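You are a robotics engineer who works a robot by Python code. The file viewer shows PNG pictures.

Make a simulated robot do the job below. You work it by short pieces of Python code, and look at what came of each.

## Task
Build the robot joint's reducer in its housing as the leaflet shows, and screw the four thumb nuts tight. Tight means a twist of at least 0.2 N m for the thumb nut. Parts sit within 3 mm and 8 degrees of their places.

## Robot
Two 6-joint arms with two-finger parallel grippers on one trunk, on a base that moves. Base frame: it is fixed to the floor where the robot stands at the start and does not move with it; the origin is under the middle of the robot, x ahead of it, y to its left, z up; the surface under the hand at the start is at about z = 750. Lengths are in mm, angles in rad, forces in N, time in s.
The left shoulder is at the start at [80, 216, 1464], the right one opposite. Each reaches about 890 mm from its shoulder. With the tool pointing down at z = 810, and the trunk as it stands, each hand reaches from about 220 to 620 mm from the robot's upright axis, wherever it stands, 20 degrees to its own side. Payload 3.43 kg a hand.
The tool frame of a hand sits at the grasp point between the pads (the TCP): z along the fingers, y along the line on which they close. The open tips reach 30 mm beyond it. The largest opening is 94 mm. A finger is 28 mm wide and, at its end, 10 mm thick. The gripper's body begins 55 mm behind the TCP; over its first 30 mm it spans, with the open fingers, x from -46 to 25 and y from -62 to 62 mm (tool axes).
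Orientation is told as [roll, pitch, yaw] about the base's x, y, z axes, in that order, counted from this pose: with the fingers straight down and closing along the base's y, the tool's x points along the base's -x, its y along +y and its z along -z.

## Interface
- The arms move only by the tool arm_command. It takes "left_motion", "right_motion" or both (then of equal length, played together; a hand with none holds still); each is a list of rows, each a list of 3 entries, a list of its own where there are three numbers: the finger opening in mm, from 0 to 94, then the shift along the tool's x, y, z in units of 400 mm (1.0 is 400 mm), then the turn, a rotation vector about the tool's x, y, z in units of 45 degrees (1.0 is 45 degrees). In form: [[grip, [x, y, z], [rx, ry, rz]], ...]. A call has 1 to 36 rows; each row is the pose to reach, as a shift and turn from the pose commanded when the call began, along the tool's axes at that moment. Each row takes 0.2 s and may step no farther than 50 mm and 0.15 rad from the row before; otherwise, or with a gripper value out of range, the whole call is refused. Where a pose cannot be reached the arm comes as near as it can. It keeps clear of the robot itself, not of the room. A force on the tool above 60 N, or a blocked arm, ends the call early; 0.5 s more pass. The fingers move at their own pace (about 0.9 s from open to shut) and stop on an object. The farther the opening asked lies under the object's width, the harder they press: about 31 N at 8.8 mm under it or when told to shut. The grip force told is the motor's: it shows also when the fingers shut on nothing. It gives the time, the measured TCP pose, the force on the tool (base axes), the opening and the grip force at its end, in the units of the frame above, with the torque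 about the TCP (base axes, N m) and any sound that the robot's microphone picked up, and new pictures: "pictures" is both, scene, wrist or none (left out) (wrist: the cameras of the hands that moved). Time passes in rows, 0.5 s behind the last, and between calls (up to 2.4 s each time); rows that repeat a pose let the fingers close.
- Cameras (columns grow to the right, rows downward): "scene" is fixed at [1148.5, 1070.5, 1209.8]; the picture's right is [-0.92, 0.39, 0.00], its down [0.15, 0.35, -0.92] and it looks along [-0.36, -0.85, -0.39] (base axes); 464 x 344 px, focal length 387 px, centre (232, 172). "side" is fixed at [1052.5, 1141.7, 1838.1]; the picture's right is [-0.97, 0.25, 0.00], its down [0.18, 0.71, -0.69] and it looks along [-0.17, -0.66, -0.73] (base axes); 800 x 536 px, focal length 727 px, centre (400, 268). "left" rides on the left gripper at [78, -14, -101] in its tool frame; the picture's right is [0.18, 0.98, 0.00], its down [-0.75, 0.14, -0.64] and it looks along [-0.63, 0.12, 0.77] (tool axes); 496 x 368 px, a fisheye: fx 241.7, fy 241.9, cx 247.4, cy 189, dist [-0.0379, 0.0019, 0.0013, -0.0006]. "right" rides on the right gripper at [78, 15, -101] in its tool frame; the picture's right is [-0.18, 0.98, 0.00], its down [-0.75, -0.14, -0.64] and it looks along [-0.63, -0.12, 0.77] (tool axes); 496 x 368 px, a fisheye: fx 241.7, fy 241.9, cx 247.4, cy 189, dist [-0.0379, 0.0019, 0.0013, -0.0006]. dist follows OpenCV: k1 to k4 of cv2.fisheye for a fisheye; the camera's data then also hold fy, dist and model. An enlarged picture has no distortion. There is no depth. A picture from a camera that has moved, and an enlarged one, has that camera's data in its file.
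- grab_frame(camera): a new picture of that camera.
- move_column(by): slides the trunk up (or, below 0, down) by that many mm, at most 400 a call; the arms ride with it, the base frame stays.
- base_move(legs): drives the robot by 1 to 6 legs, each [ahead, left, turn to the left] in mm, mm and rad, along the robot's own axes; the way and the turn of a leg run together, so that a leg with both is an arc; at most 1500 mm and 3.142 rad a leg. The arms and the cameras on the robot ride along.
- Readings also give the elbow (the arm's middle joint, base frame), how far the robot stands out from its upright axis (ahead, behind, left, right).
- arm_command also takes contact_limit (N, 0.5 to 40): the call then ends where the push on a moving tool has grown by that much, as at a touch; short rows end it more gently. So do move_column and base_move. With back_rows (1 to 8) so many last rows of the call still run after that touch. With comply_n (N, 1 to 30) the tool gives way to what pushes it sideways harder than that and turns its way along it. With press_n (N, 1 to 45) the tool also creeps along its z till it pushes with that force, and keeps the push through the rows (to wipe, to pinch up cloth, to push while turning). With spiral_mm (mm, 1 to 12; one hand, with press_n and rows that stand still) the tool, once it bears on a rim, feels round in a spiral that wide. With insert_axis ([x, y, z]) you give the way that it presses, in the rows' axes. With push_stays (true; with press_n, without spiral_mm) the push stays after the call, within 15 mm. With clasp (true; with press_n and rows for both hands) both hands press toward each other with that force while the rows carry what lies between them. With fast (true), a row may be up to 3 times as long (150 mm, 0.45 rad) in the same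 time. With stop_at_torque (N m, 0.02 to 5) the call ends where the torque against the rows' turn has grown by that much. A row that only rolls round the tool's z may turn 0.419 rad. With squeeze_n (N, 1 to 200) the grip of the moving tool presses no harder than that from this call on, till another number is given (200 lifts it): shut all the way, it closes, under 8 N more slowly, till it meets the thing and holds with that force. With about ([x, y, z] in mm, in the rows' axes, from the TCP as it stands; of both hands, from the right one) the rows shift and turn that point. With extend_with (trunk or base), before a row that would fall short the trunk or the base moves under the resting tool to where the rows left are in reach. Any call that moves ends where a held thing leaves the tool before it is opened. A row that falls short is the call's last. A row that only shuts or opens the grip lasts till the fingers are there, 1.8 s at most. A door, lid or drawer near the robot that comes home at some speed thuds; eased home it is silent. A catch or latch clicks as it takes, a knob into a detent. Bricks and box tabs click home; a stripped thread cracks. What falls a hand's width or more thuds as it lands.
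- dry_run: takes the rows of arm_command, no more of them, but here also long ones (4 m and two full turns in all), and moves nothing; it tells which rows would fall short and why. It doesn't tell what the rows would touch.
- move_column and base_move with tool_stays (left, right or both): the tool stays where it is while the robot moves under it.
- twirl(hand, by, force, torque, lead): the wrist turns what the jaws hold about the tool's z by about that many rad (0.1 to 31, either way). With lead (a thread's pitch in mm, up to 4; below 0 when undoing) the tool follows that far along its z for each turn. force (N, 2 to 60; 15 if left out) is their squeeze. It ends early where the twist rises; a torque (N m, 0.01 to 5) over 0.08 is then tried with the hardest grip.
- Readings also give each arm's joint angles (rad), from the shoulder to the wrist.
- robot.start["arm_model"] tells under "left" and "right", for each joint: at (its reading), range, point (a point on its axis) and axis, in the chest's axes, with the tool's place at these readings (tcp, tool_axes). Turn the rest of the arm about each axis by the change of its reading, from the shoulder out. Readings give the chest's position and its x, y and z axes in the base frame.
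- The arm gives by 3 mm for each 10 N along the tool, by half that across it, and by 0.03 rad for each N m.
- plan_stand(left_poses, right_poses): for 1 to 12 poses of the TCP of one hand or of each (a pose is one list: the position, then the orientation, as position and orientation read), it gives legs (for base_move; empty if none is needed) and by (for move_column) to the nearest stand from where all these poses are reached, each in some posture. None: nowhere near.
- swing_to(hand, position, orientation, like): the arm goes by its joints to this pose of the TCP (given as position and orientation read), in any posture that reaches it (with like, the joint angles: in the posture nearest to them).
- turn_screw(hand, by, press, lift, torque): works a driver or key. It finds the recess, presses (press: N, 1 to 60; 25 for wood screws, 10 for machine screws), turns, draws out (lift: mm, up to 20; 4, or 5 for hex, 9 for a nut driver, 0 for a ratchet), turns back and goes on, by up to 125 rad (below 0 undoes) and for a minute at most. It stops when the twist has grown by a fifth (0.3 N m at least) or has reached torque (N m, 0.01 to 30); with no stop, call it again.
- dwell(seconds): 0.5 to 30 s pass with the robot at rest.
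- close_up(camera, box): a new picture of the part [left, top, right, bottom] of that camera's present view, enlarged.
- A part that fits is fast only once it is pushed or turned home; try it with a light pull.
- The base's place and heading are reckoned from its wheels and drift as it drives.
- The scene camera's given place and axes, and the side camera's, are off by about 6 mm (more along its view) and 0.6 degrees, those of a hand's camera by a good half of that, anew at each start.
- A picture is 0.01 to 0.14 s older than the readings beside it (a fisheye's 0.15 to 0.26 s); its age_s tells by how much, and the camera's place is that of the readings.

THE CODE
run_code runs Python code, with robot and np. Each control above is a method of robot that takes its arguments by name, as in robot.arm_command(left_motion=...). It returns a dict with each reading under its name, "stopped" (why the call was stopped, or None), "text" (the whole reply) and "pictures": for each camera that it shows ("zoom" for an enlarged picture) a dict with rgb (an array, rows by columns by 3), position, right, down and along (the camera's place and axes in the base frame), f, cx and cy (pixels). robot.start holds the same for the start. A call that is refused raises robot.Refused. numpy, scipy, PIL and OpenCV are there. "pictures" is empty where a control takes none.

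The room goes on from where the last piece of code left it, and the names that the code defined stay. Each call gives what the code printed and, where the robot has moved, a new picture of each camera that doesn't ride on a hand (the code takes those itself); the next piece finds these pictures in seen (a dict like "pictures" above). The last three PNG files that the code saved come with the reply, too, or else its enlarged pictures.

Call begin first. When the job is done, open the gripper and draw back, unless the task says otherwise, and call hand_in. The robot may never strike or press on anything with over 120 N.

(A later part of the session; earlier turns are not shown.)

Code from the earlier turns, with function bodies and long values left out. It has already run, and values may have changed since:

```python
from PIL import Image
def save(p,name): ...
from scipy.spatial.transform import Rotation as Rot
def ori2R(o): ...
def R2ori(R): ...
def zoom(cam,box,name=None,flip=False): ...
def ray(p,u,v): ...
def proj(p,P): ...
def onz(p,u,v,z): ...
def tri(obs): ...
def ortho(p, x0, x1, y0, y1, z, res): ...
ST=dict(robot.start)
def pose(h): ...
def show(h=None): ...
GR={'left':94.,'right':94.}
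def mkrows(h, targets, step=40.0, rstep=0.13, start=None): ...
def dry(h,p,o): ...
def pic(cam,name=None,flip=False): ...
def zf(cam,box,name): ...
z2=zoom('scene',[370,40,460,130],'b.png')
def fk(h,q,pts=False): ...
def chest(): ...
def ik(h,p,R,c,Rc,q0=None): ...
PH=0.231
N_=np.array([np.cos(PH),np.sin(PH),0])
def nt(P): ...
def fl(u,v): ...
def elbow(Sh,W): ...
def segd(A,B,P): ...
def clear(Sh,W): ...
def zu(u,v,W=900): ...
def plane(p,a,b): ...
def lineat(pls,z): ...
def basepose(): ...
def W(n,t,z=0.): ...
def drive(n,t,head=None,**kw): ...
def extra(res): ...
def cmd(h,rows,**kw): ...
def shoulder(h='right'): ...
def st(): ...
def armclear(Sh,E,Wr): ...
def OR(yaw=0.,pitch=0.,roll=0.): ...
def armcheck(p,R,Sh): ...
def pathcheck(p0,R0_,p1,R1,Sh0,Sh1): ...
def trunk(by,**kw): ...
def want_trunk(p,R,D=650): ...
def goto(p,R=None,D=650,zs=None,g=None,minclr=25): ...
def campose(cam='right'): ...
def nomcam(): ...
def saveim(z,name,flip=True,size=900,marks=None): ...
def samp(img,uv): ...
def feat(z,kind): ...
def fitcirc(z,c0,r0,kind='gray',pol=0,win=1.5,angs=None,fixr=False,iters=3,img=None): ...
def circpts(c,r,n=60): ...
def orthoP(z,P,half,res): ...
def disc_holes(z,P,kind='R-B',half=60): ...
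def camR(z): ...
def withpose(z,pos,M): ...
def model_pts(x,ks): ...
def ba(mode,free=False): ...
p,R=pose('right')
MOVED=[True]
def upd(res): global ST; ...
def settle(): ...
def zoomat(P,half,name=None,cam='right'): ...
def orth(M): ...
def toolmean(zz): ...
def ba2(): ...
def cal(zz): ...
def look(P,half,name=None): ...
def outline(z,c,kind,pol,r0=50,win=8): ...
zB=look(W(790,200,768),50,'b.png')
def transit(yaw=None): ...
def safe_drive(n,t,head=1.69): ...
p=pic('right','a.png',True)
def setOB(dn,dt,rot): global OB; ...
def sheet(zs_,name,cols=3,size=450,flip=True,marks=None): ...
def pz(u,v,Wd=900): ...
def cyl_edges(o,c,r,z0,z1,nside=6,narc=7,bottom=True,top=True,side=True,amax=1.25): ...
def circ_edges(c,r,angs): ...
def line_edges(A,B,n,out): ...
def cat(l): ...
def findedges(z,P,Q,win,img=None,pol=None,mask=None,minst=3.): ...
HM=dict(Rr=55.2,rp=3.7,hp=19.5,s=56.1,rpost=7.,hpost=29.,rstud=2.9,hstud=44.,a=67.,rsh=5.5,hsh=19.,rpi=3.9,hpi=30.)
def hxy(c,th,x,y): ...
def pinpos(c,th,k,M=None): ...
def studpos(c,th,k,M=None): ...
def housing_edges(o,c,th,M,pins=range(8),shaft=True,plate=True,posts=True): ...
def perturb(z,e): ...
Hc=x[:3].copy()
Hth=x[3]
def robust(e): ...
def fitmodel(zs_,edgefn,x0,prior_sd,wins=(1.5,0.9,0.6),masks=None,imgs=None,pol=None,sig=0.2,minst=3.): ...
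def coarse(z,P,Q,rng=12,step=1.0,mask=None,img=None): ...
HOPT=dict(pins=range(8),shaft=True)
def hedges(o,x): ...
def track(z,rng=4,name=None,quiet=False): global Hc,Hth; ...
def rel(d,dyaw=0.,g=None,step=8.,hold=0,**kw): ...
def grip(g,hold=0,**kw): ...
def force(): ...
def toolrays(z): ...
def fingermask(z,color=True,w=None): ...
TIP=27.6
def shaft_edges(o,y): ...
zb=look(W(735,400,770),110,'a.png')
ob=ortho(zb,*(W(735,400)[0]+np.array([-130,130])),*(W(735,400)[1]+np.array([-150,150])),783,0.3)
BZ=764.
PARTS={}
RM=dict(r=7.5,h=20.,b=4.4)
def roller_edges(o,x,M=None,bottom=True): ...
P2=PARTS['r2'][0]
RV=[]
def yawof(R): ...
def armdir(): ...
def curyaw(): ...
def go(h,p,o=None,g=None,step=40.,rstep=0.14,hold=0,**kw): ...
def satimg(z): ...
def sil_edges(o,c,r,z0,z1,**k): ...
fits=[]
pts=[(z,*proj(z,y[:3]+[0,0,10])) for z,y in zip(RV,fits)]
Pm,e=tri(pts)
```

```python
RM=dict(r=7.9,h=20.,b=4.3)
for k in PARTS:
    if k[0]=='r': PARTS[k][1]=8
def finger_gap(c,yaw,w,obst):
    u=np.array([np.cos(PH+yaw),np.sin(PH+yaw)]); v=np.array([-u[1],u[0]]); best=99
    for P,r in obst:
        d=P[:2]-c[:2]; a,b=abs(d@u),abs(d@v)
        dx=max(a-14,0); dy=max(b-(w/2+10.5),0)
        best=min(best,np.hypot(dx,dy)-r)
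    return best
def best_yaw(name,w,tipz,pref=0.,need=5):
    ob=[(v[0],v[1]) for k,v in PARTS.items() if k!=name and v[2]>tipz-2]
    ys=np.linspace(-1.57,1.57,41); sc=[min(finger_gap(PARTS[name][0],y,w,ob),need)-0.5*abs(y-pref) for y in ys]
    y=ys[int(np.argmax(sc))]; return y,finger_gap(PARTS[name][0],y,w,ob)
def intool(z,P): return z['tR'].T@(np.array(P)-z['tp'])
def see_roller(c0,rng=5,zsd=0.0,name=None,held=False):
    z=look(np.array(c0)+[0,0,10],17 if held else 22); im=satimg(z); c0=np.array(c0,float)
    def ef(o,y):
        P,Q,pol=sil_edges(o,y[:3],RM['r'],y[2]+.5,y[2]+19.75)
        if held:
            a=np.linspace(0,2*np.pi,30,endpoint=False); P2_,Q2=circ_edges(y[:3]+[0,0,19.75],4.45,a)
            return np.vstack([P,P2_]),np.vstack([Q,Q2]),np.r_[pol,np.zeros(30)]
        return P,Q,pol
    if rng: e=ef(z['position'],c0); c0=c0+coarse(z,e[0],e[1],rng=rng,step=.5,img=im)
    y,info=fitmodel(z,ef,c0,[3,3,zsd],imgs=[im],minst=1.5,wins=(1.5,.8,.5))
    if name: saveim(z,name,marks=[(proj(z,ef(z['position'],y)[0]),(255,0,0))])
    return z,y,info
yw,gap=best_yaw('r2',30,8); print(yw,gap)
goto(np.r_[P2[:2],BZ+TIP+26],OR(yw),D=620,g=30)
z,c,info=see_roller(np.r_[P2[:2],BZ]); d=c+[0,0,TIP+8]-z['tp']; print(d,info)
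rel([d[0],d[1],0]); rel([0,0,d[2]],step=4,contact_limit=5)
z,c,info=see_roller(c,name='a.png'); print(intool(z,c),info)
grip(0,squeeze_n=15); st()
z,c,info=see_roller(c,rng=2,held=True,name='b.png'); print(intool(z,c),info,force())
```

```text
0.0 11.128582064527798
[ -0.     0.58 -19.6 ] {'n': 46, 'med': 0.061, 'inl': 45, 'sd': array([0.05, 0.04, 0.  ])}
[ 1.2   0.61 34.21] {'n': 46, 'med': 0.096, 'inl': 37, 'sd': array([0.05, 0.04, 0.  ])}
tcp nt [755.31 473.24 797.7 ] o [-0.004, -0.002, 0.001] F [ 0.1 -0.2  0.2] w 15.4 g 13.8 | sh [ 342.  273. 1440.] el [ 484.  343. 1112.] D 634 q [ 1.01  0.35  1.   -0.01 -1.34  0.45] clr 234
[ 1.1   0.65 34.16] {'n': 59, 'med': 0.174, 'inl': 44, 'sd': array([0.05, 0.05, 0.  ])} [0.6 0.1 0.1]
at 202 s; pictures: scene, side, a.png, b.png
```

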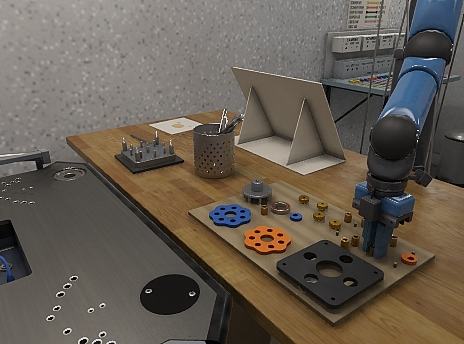

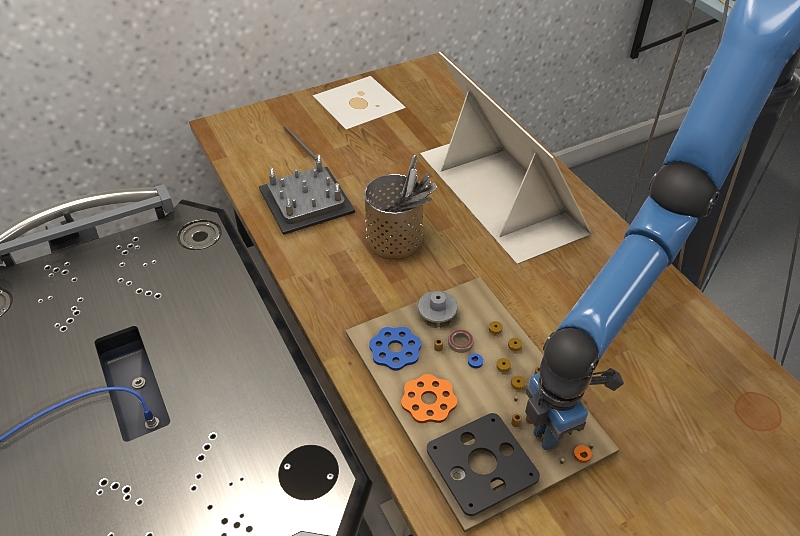

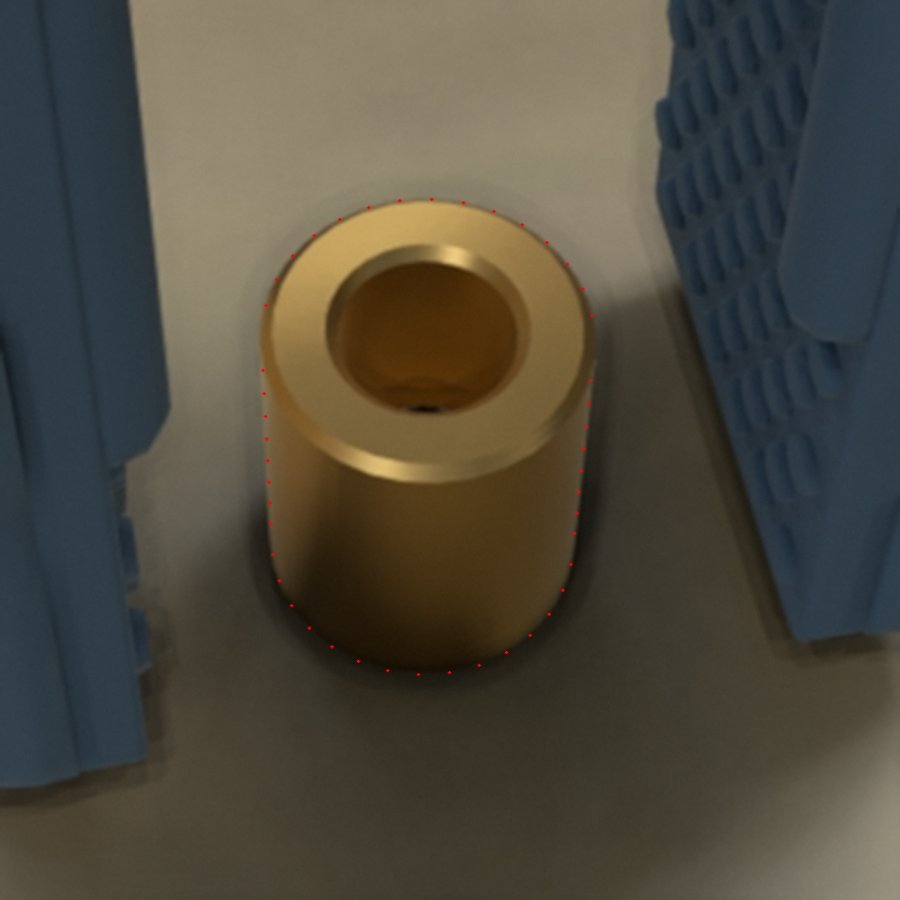

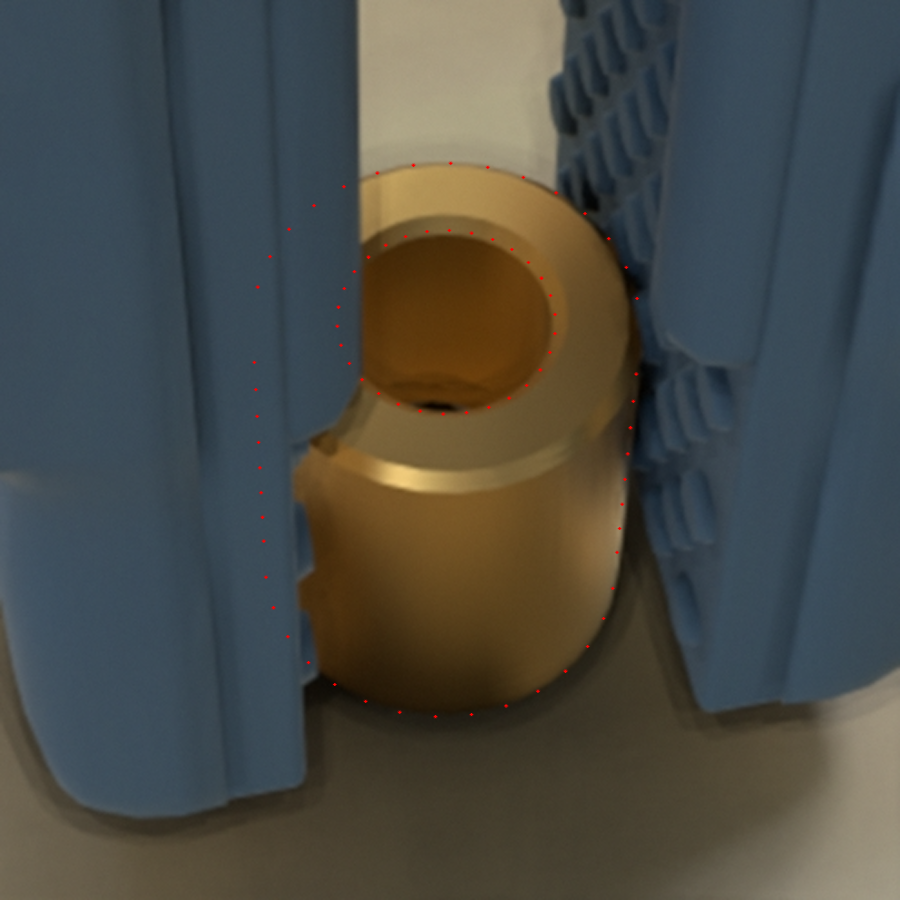

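```python
YC=0.65
HELD=intool(z,c); del PARTS['r2']
def to_housing(yaw=0):
    transit(0); safe_drive(122,-320+12)
def relocate(name=None):
    global Hc,Hth
    z=look(Hc,95); Hc,Hth=track(z,rng=14,name=name); return z
Hc=W(915.4,-289,782); 
rel([0,0,30],step=10)
to_housing(); st()
relocate('a.png')
```

```text
base [ 118.98 -317.88] 1.681
tcp nt [ 875.61 -287.61 1013.4 ] o [0.004, -0.001, -0.015] F [-0.1 -0.2 -0.4] w 15.4 g 13.7 | sh [ 345. -272. 1501.] el [ 554. -274. 1200.] D 601 q [ 1.49  0.52  1.22  0.   -1.74 -0.02] clr 124
housing [ 917.55 -287.17  782.74] 1.01 {'n': 301, 'med': 0.086, 'inl': 257, 'sd': array([0.02, 0.01, 0.09, 0.  ])}
at 210 s; pictures: scene, side, a.png
```

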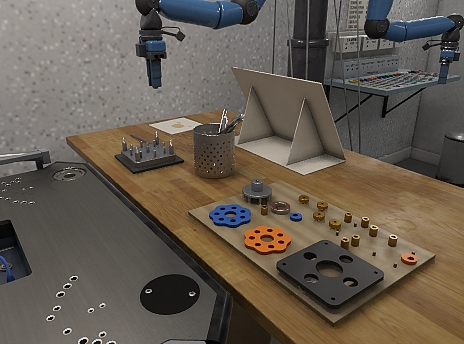

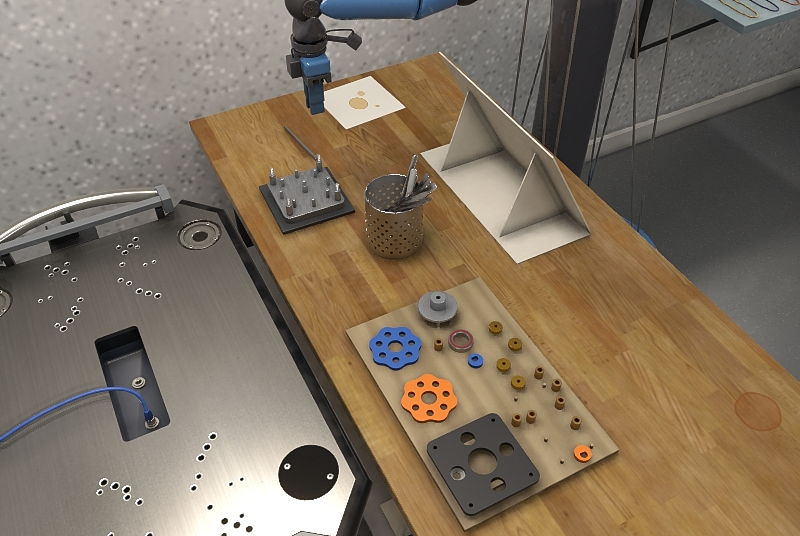

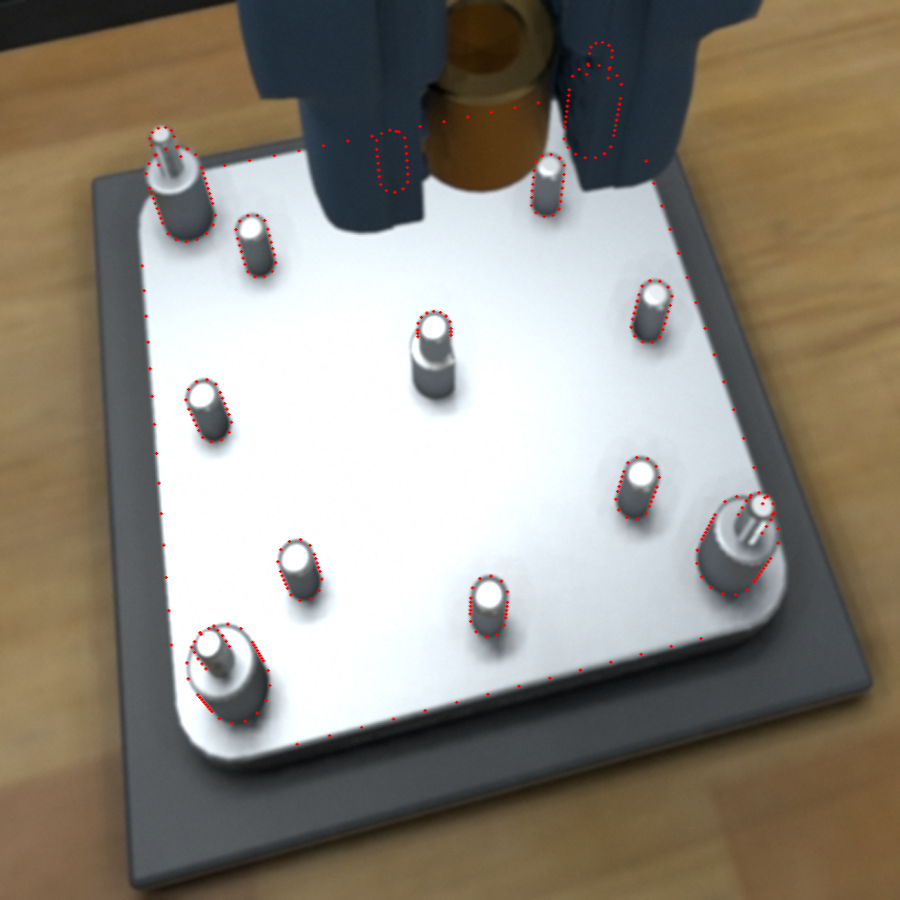

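```python
HTH=lambda: Hth-PH
def hover(Pobj,yaw,D=655,held=None):
    R=OR(yaw); goto(np.array(Pobj)-R@(HELD if held is None else held),R,D=D)
def servo(target_fn,tol=0.25,it=5,name=None,verbose=True,look_at=None,half=85):
    """target_fn(c,th)-> wanted place of the held point; moves by small steps"""
    global Hc,Hth
    for i in range(it):
        z=look(Hc if look_at is None else look_at,half); c,th=track(z,rng=3 if i==0 else 0,quiet=True,name=name); Hc,Hth=c,th
        d=target_fn(c,th)-(z['tp']+z['tR']@HELD)
        if verbose: print('  off',nt(d))
        if np.hypot(d[0],d[1])<tol and abs(d[2])<1: break
        assert np.linalg.norm(d)<12
        rel(d,step=3)
    return z,d
k=0
hover(pinpos(Hc,Hth,k)+[0,0,34],HTH(),D=652); st()
p,R=pose('right')
z,c,info=see_roller(p+R@HELD,rng=2,held=True); print(intool(z,c),HELD,info)
z,d=servo(lambda c,th:pinpos(c,th,k)+[0,0,27],name='a.png')
z2=look(pinpos(Hc,Hth,k)+[0,0,25],22)
saveim(z2,'b.png',marks=[(proj(z2,hedges(z2['position'],np.r_[Hc,Hth])[0]),(255,0,0)),(proj(z2,circpts(z2['tp']+z2['tR']@HELD+[0,0,.5],7.9)),(0,255,0))])
zoomat(pinpos(Hc,Hth,k)+W(-20,-40,25),70,'c.png',cam='scene'); st()
```

```text
Traceback (most recent call last):
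  File "code50", line 17, in <module>
    hover(pinpos(Hc,Hth,k)+[0,0,34],HTH(),D=652); st()
    ~~~~~^^^^^^^^^^^^^^^^^^^^^^^^^^^^^^^^^^^^^^^
  File "code50", line 4, in hover
    R=OR(yaw); goto(np.array(Pobj)-R@(HELD if held is None else held),R,D=D)
               ~~~~^^^^^^^^^^^^^^^^^^^^^^^^^^^^^^^^^^^^^^^^^^^^^^^^^^^^^^^^^
  File "code28", line 25, in goto
    assert Dm<679 and cl>minclr and (el<17.5 or abs(R[2,2])<.995),(Dm,cl,el)
           ^^^^^^^^^^^^^^^^^^^^^^^^^^^^^^^^^^^^^^^^^^^^^^^^^^^^^^
AssertionError: (np.float64(652.0), np.float64(9.865928316714871), np.float64(3.633610077096957))
at 210 s; pictures: none, as the robot has not moved
```

```python
R=OR(0)
for ns in (345,365):
  for nm,P in [('pin0',pinpos(Hc,Hth,0)),('pin4',pinpos(Hc,Hth,4)),('stud3',studpos(Hc,Hth,3)),('centre',Hc)]:
    out=[]
    for Dl in (665,672,677):
        p=P+[0,0,36 if nm[0]!='s' else 65]; Sh=W(ns,-272,0); r=np.linalg.norm((p-Sh)[:2]); Sh[2]=p[2]+205+np.sqrt(Dl**2-r*r)
        out.append((Dl,round(Sh[2]),round(armcheck(p,R,Sh)['clr']),round(armcheck(p+[0,0,34],R,Sh)['clr'])))
    print(ns,nm,out)
zs=zoom('side',[500,100,680,280],'a.png'); zc=zoom('scene',[280,80,440,200],'b.png')
```

```text
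345 pin0 [(665, 1243, 23, 21), (672, 1264, 45, 38), (677, 1277, 64, 51)]
345 pin4 [(665, 1441, 75, 63), (672, 1452, 92, 76), (677, 1460, 107, 85)]
345 stud3 [(665, 1255, 40, 39), (672, 1277, 63, 58), (677, 1292, 83, 71)]
345 centre [(665, 1362, 52, 39), (672, 1375, 74, 55), (677, 1385, 93, 67)]
365 pin0 [(665, 1294, 50, 44), (672, 1311, 71, 60), (677, 1322, 89, 71)]
365 pin4 [(665, 1465, 87, 75), (672, 1475, 105, 87), (677, 1483, 116, 96)]
365 stud3 [(665, 1309, 69, 64), (672, 1327, 90, 79), (677, 1339, 109, 92)]
365 centre [(665, 1393, 69, 54), (672, 1406, 91, 69), (677, 1415, 110, 81)]
at 210 s; pictures: a.png, b.png
```

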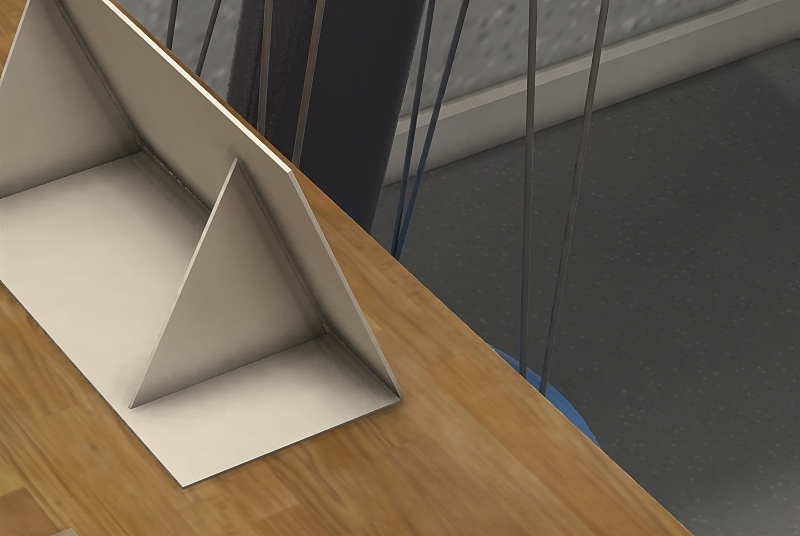

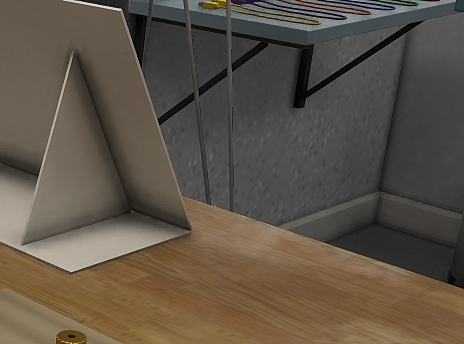

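```python
def to_housing():
    transit(0); safe_drive(132,-308)
safe_drive(132,-320); relocate()
def hover(Pobj,yaw,drop,D=670,held=None,g=None):
    R=OR(yaw); p=np.array(Pobj)-R@(HELD if held is None else held)
    goto(p,R,zs=want_trunk(p-[0,0,drop],R,D),g=g)
k=0
hover(pinpos(Hc,Hth,k)+[0,0,34],HTH(),34); st()
p,R=pose('right')
z,c,info=see_roller(p+R@HELD,rng=2,held=True); print(intool(z,c),HELD,info)
z,d=servo(lambda c,th:pinpos(c,th,k)+[0,0,27],name='a.png')
z2=look(pinpos(Hc,Hth,k)+[0,0,25],22)
saveim(z2,'b.png',marks=[(proj(z2,hedges(z2['position'],np.r_[Hc,Hth])[0]),(255,0,0)),(proj(z2,circpts(z2['tp']+z2['tR']@HELD+[0,0,.5],7.9)),(0,255,0))])
zoomat(pinpos(Hc,Hth,k)+W(-20,-40,25),70,'c.png',cam='scene'); st()
```

```text
base [ 134.08 -324.  ] 1.694
housing [ 917.6  -284.64  781.66] 1.05 {'n': 304, 'med': 0.085, 'inl': 265, 'sd': array([0.02, 0.01, 0.09, 0.  ])}
tcp nt [ 975.88 -284.07  851.3 ] o [-0.003, 0.001, 0.021] F [ 0.8 -0.6 -0.3] w 15.4 g 14.1 | sh [ 358. -267. 1282.] el [ 654. -272. 1072.] D 658 q [ 1.49  0.86  0.78 -0.   -1.63 -0.05] clr 44
[ 1.59  0.46 33.42] [ 1.1   0.65 34.16] {'n': 56, 'med': 0.164, 'inl': 36, 'sd': array([0.05, 0.05, 0.  ])}
  off [-1.64  1.75 -6.91]
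  off [-0.4   0.4  -0.33]
  off [ 0.45 -0.27  0.22]
  off [-0.38  0.15  0.34]
  off [-0.51  0.13 -0.32]
tcp nt [ 973.52 -281.88  845.1 ] o [-0.003, 0.001, 0.021] F [-0.4 -0.7 -0.7] w 15.4 g 14.0 | sh [ 358. -267. 1282.] el [ 653. -275. 1072.] D 658 q [ 1.49  0.85  0.76 -0.   -1.62 -0.05] clr 43
at 223 s; pictures: scene, side, a.png, b.png, c.png
```

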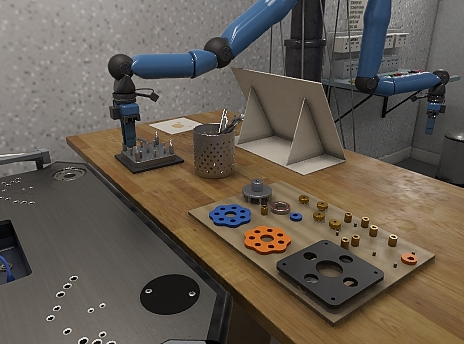

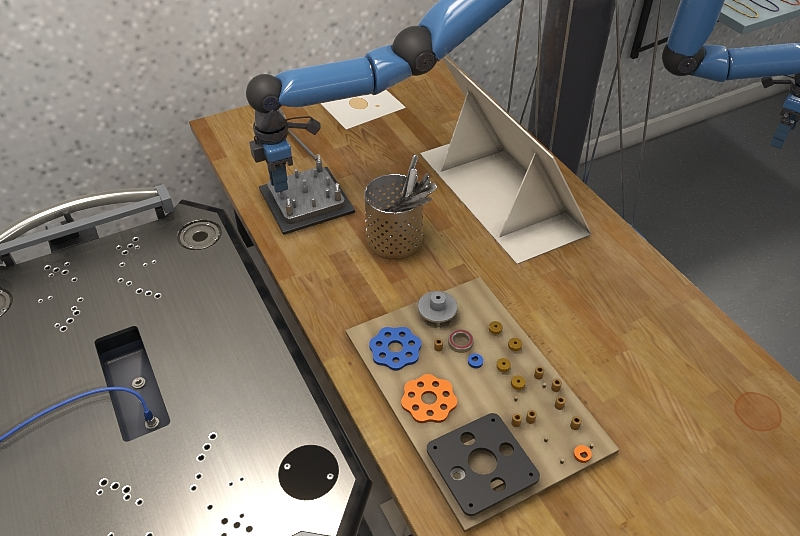

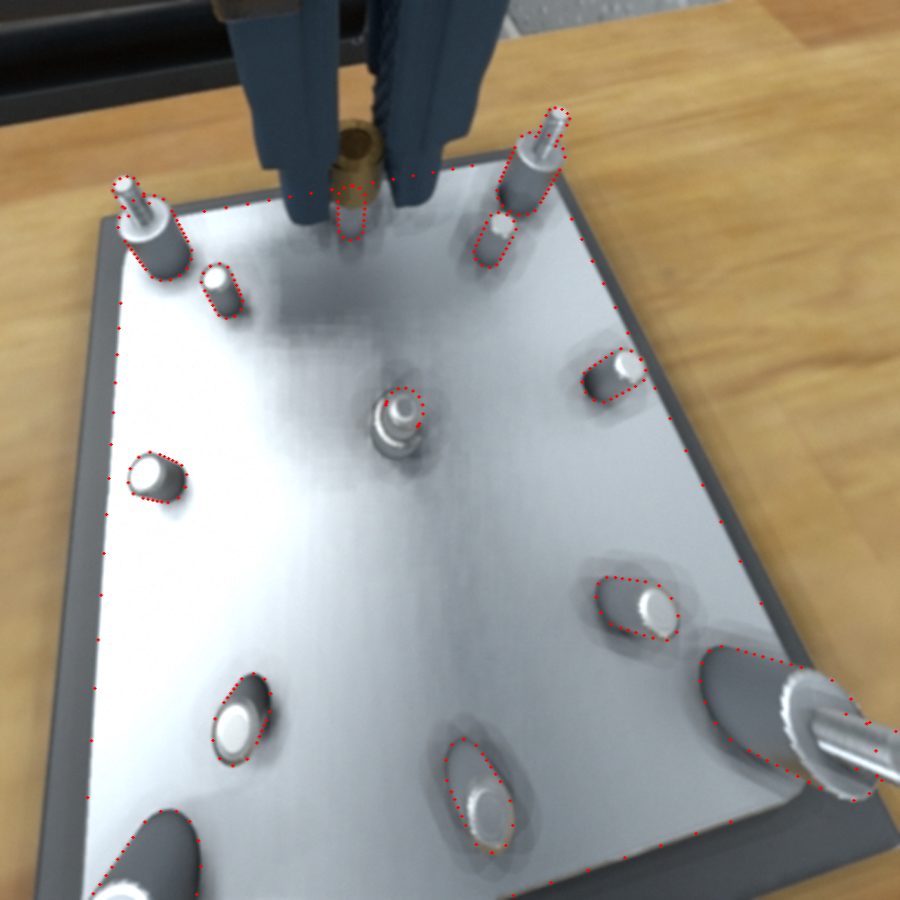

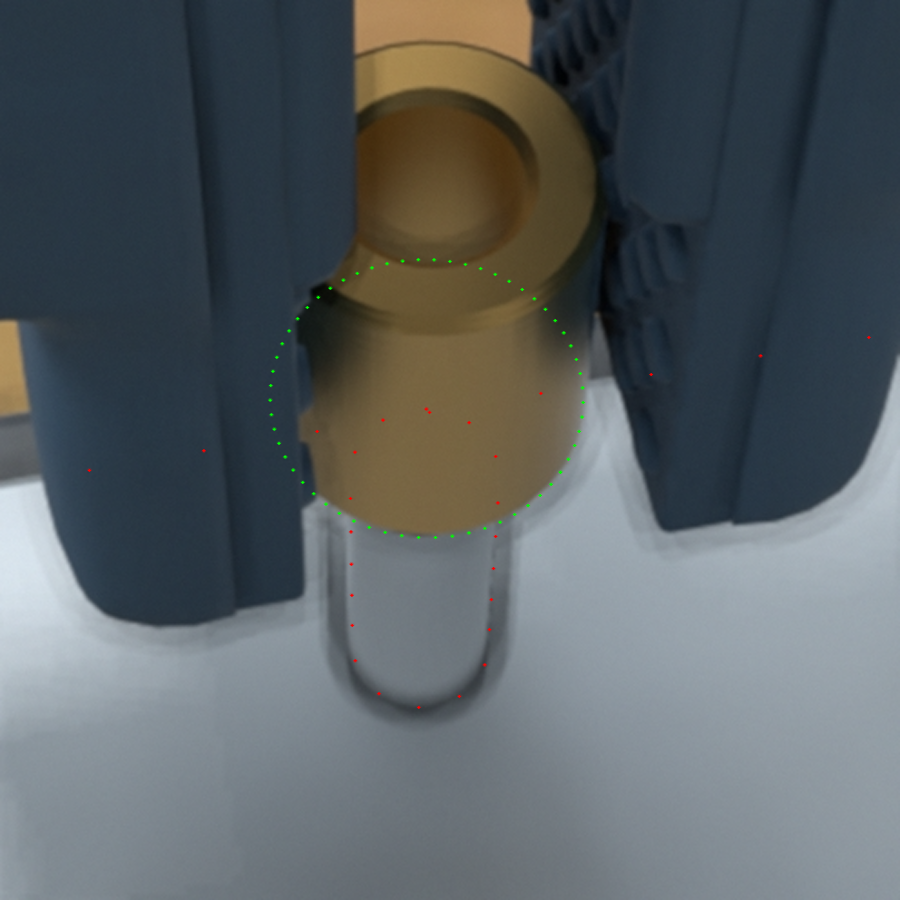

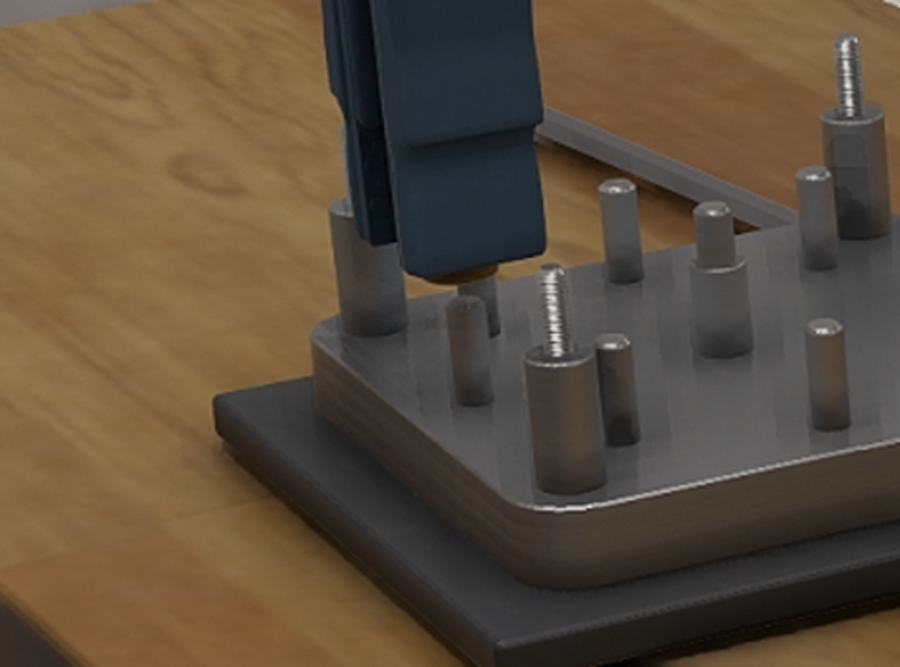

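```python
def offset(target_fn,half=85,at=None):
    z=look(Hc if at is None else at,half); c,th=track(z,rng=0,quiet=True); return nt(target_fn(c,th)-(z['tp']+z['tR']@HELD))
tf=lambda c,th:pinpos(c,th,k)+[0,0,27]
for i in range(3):
    print('rest',offset(tf),offset(tf,60,pinpos(Hc,Hth,0)-N_*25)); MOVED[0]=True
for d in (0.5,0.5,-0.5,-0.5,0,0):
    rel(N_*d); print(d,offset(tf),ST['right_position'],ST['chest position'])
```

```text
rest [-0.47  0.13 -0.29] [-0.42  0.22 -0.34]
rest [-0.47  0.15 -0.29] [-0.43  0.23 -0.35]
rest [-0.47  0.14 -0.26] [-0.43  0.22 -0.34]
0.5 [-0.47  0.14 -0.3 ] [1012.2, -51.6, 845.1] [204.8, -282.7, 1281.8]
0.5 [-1.1  -0.82  0.11] [1014.2, -51.8, 844.5] [204.8, -282.7, 1281.8]
-0.5 [-0.23 -0.61 -0.01] [1012.0, -51.9, 844.8] [204.8, -282.7, 1281.8]
-0.5 [-0.14 -0.6   0.16] [1012.2, -51.3, 843.1] [204.8, -282.7, 1281.8]
0 [-0.16 -0.6   0.08] [1012.2, -51.3, 843.2] [204.8, -282.7, 1281.8]
0 [-0.16 -0.62  0.09] [1012.2, -51.3, 843.2] [204.8, -282.7, 1281.8]
at 230 s; pictures: scene, side, 317_zoom.png, 320_zoom.png, 323_zoom.png
```

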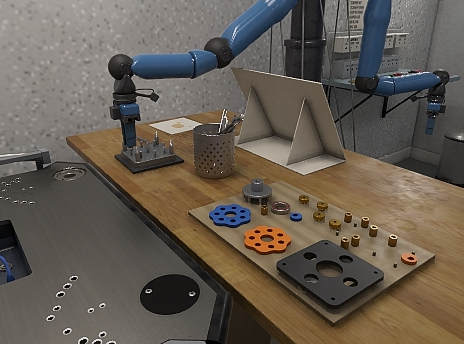

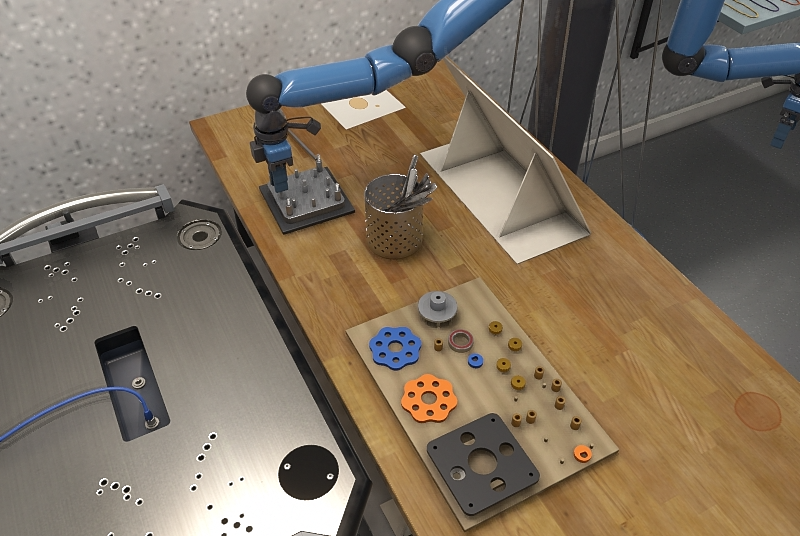

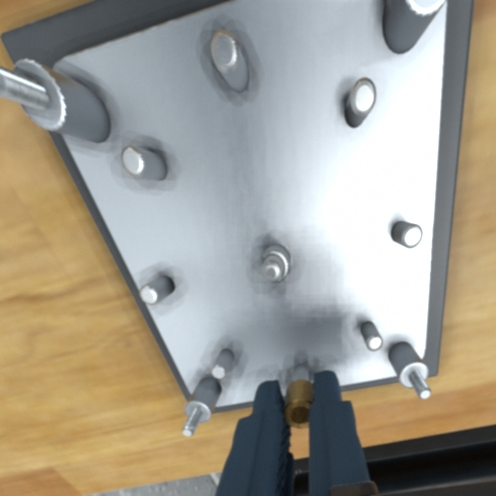

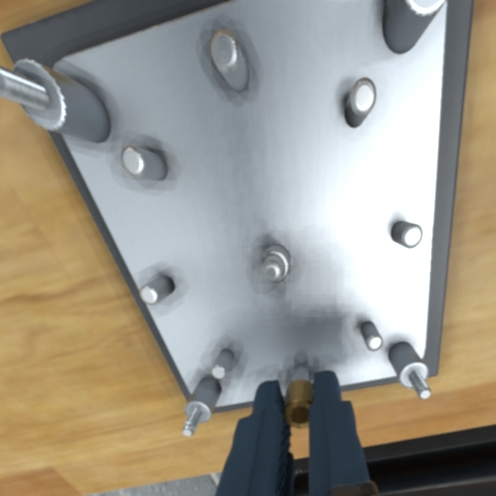

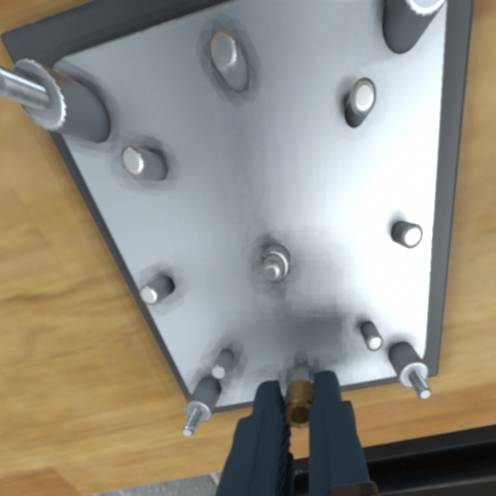

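```python
def servo(target_fn,tol=0.45,it=6,name=None,verbose=True,look_at=None,half=85,gain=0.85):
    global Hc,Hth
    log=[]
    for i in range(it):
        z=look(Hc if look_at is None else look_at,half); c,th=track(z,rng=3 if i==0 else 0,quiet=True,name=name); Hc,Hth=c,th
        d=target_fn(c,th)-(z['tp']+z['tR']@HELD); log.append(nt(d).round(2).tolist())
        if (np.hypot(d[0],d[1])<tol and abs(d[2])<1.2) or i==it-1: break
        assert np.linalg.norm(d)<15
        rel(d*(gain if np.linalg.norm(d)<2 else 1),step=3)
    if verbose: print('  servo',log)
    return z,d
z,d=servo(tf)
rel([0,0,-11],step=0.8,contact_limit=5); F=force(); print(offset(lambda c,th:pinpos(c,th,k)),F); st()
z2=look(pinpos(Hc,Hth,k)+[0,0,25],22,'a.png')
```

```text
servo [[-0.16, -0.62, 0.06], [0.31, 0.26, 0.49]]
[  0.28  -0.31 -15.84] [ 2.3 -0.1  0.1]
tcp nt [ 973.66 -283.04  832.2 ] o [-0.003, -0.003, 0.021] F [ 2.3 -0.1  0.1] w 15.4 g 13.1 | sh [ 358. -267. 1282.] el [ 655. -276. 1070.] D 662 q [ 1.49  0.85  0.73 -0.   -1.58 -0.05] clr 43
at 235 s; pictures: scene, side, a.png
```

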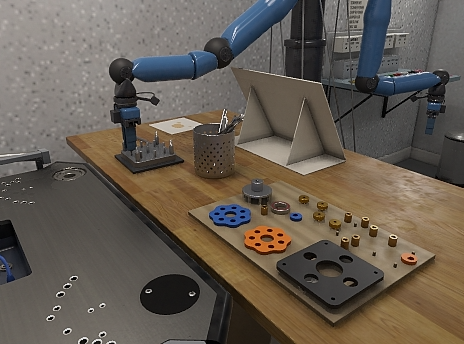

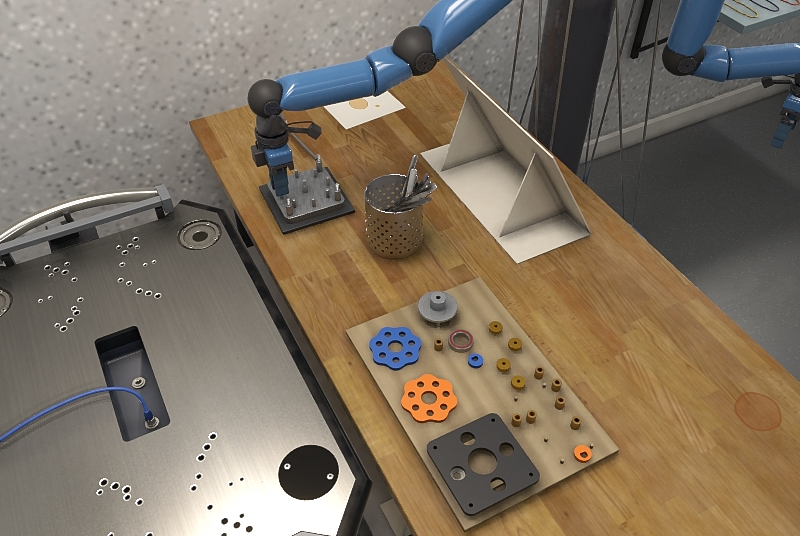

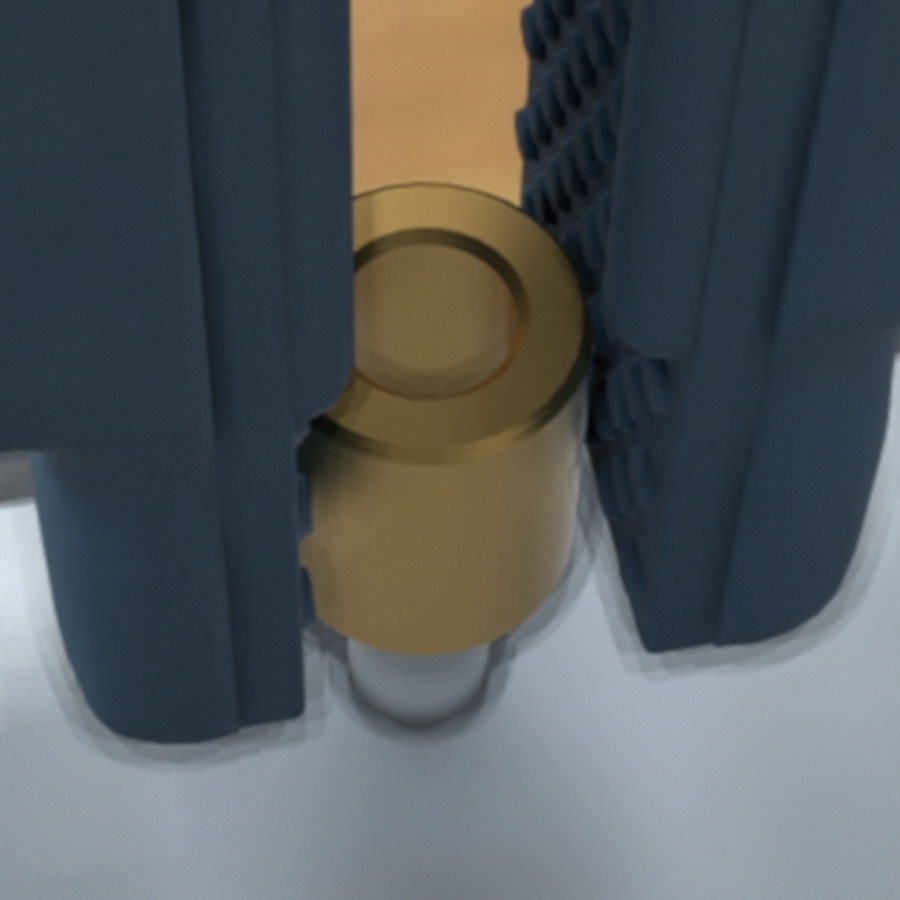

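```python
rel(N_*0.4+[0,0,-18],step=1.0,contact_limit=6); F=force(); print(offset(lambda c,th:pinpos(c,th,k)),F); st()
grip(26); rel([0,0,35],step=8); st()
z2=look(pinpos(Hc,Hth,k)+[0,0,12],22)
saveim(z2,'a.png',marks=[(proj(z2,sil_edges(z2['position'],pinpos(Hc,Hth,k),7.9,Hc[2]+.5,Hc[2]+19.75)[0]),(255,0,0))])
```

```text
[ 0.27 -0.3   0.49] [-0.8  0.6  2.9]
tcp nt [ 974.17 -281.31  816.5 ] o [-0.003, 0.001, 0.021] F [-0.8  0.6  2.9] w 15.4 g 13.6 | sh [ 357. -267. 1282.] el [ 658. -271. 1078.] D 670 q [ 1.49  0.87  0.64 -0.   -1.51 -0.05] clr 50
tcp nt [ 973.88 -283.4   849.1 ] o [-0.003, 0.001, 0.021] F [-0.3 -0.5  0.6] w 26.4 g 0.0 | sh [ 358. -267. 1282.] el [ 657. -272. 1068.] D 657 q [ 1.49  0.85  0.8  -0.   -1.64 -0.05] clr 43
at 243 s; pictures: scene, side, a.png
```

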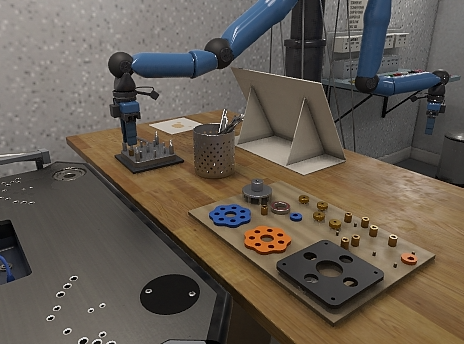

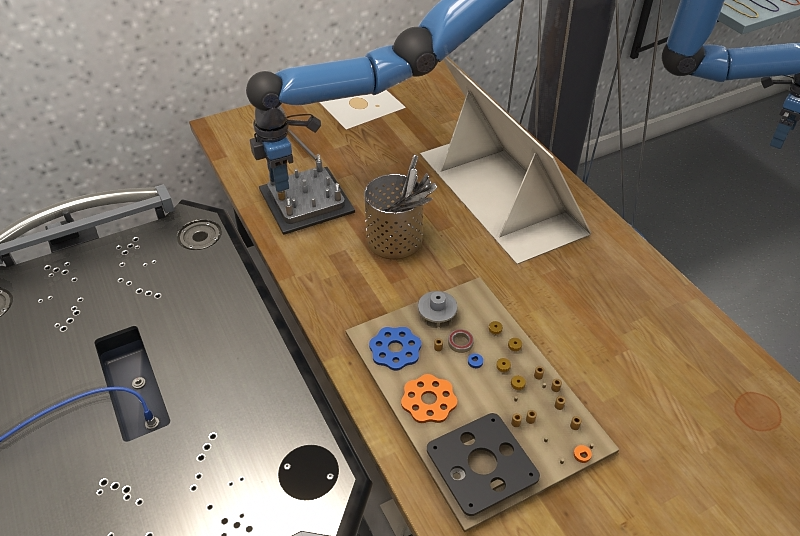

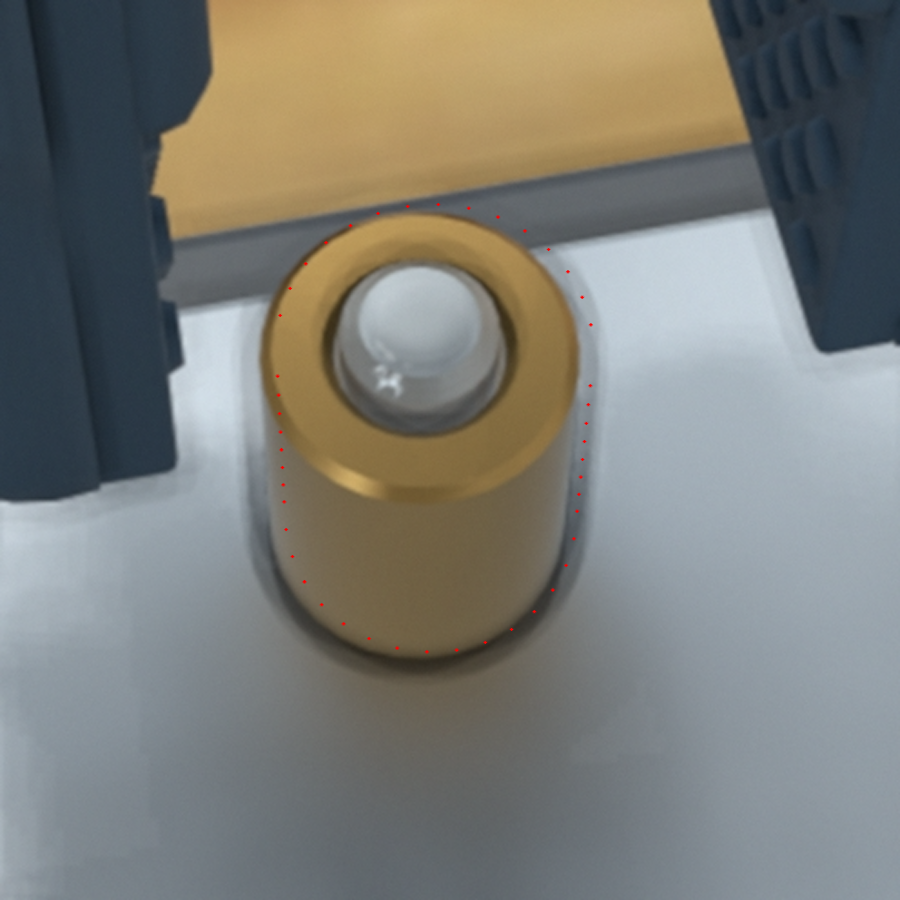

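```python
PLACED={0}
def hedges(o,x):
    l=[housing_edges(o,x[:3],x[3],HM,pins=[k for k in range(8) if k not in PLACED],shaft=HOPT['shaft'])]
    for k in sorted(PLACED): l.append(cyl_edges(o,pinpos(x[:3],x[3],k),7.9,x[2]+.5,x[2]+19.7,4,5,bottom=HOPT.get('rb',True)))
    return cat(l)
def to_board(t=195):
    transit(0); safe_drive(122,t)
def shift_parts(d):
    for v in PARTS.values(): v[0]=v[0]+np.r_[d[:2],0]
def pick_roller(name):
    global HELD
    yw,gap=best_yaw(name,30,8); assert gap>3.5,gap
    P=np.r_[PARTS[name][0][:2],BZ]
    goto(P+[0,0,TIP+34],OR(yw),D=610,g=30)
    z,c,info=see_roller(P,rng=8); assert info['inl']>35,info
    shift_parts(c-P); print(name,'yaw',round(yw,2),'gap',round(gap,1),'shift',nt(c-P))
    d=c-z['tR']@[0.5,YC,TIP+8]-z['tp']; rel([d[0],d[1],d[2]+17],step=5)
    z,c,info=see_roller(c,rng=3); d=c-z['tR']@[0.5,YC,TIP+8]-z['tp']; assert np.hypot(*d[:2])<2.5,d
    r_=rel(d,step=3,contact_limit=5); assert not r_['stopped']
    z,c,info=see_roller(c,rng=3); e=intool(z,c)
    if abs(e[1]-YC)>0.6: rel(z['tR']@[0,e[1]-YC,0])
    grip(0,squeeze_n=15); assert 14<ST['right_width']<17,ST['right_width']
    z,c,info=see_roller(c,rng=2,held=True); HELD=intool(z,c); print('  held',HELD,info['inl'],ST['right_width'])
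    r_=rel([0,0,14],step=2,contact_limit=8); rel([0,0,20],step=10); del PARTS[name]
def place_roller(k,yaw):
    relocate()
    hover(pinpos(Hc,Hth,k)+[0,0,34],HTH()+yaw,34); st()
    assert 14<ST['right_width']<17
    at=Hc*0.5+0.5*pinpos(Hc,Hth,k)
    z,d=servo(lambda c,th:pinpos(c,th,k)+[0,0,25.5],look_at=at,half=75); assert np.hypot(*d[:2])<0.9
    r_=rel([0,0,-9.5],step=0.7,contact_limit=5); F=force(); o=offset(lambda c,th:pinpos(c,th,k),75,at); print('  entry',o,F)
    if o[2]<-18.5: print('NOT ENTERED'); return False
    r_=rel(np.r_[np.clip(F[:2]*0.12,-.5,.5),o[2]-1.2],step=1.0,contact_limit=7); F=force(); o=offset(lambda c,th:pinpos(c,th,k),75,at); print('  seat',o,F)
    if o[2]<-1.5: print('NOT SEATED'); return False
    grip(24); rel([0,0,35],step=8); PLACED.add(k)
    return look(pinpos(Hc,Hth,k)+[0,0,12],22)
to_board(); pick_roller('r3'); to_housing(); r1=place_roller(1,np.pi/4)
if r1: saveim(r1,'a.png',size=600)
```

```text
base [123.92 201.48] 1.691
r3 yaw 0.0 gap 11.3 shift [0.51 0.65 0.  ]
  held [-0.14  0.49 36.58] 38 15.4
base [ 132.04 -321.78] 1.693
housing [ 917.99 -274.42  781.12] 1.43 {'n': 304, 'med': 0.075, 'inl': 261, 'sd': array([0.02, 0.01, 0.08, 0.  ])}
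tcp nt [ 955.56 -233.79  854.8 ] o [0.001, 0.003, 0.809] F [-0.2  0.2  0.2] w 15.4 g 13.9 | sh [ 351. -267. 1309.] el [ 638. -253. 1085.] D 656 q [ 1.41  0.81  0.78 -0.   -1.6  -0.75] clr 47
  servo [[-1.44, -2.55, -9.83], [0.89, 0.24, 0.64], [-0.75, -0.17, -0.23], [0.63, 0.15, 0.41], [0.45, 0.04, -0.34], [-0.58, 0.59, -0.03]]
  entry [ -0.47  -0.21 -16.38] [ 0.  -0.1 -0.3]
  seat [-0.48 -0.04  0.5 ] [-1.1 -0.3  2.2]
at 293 s; pictures: scene, side, a.png
```

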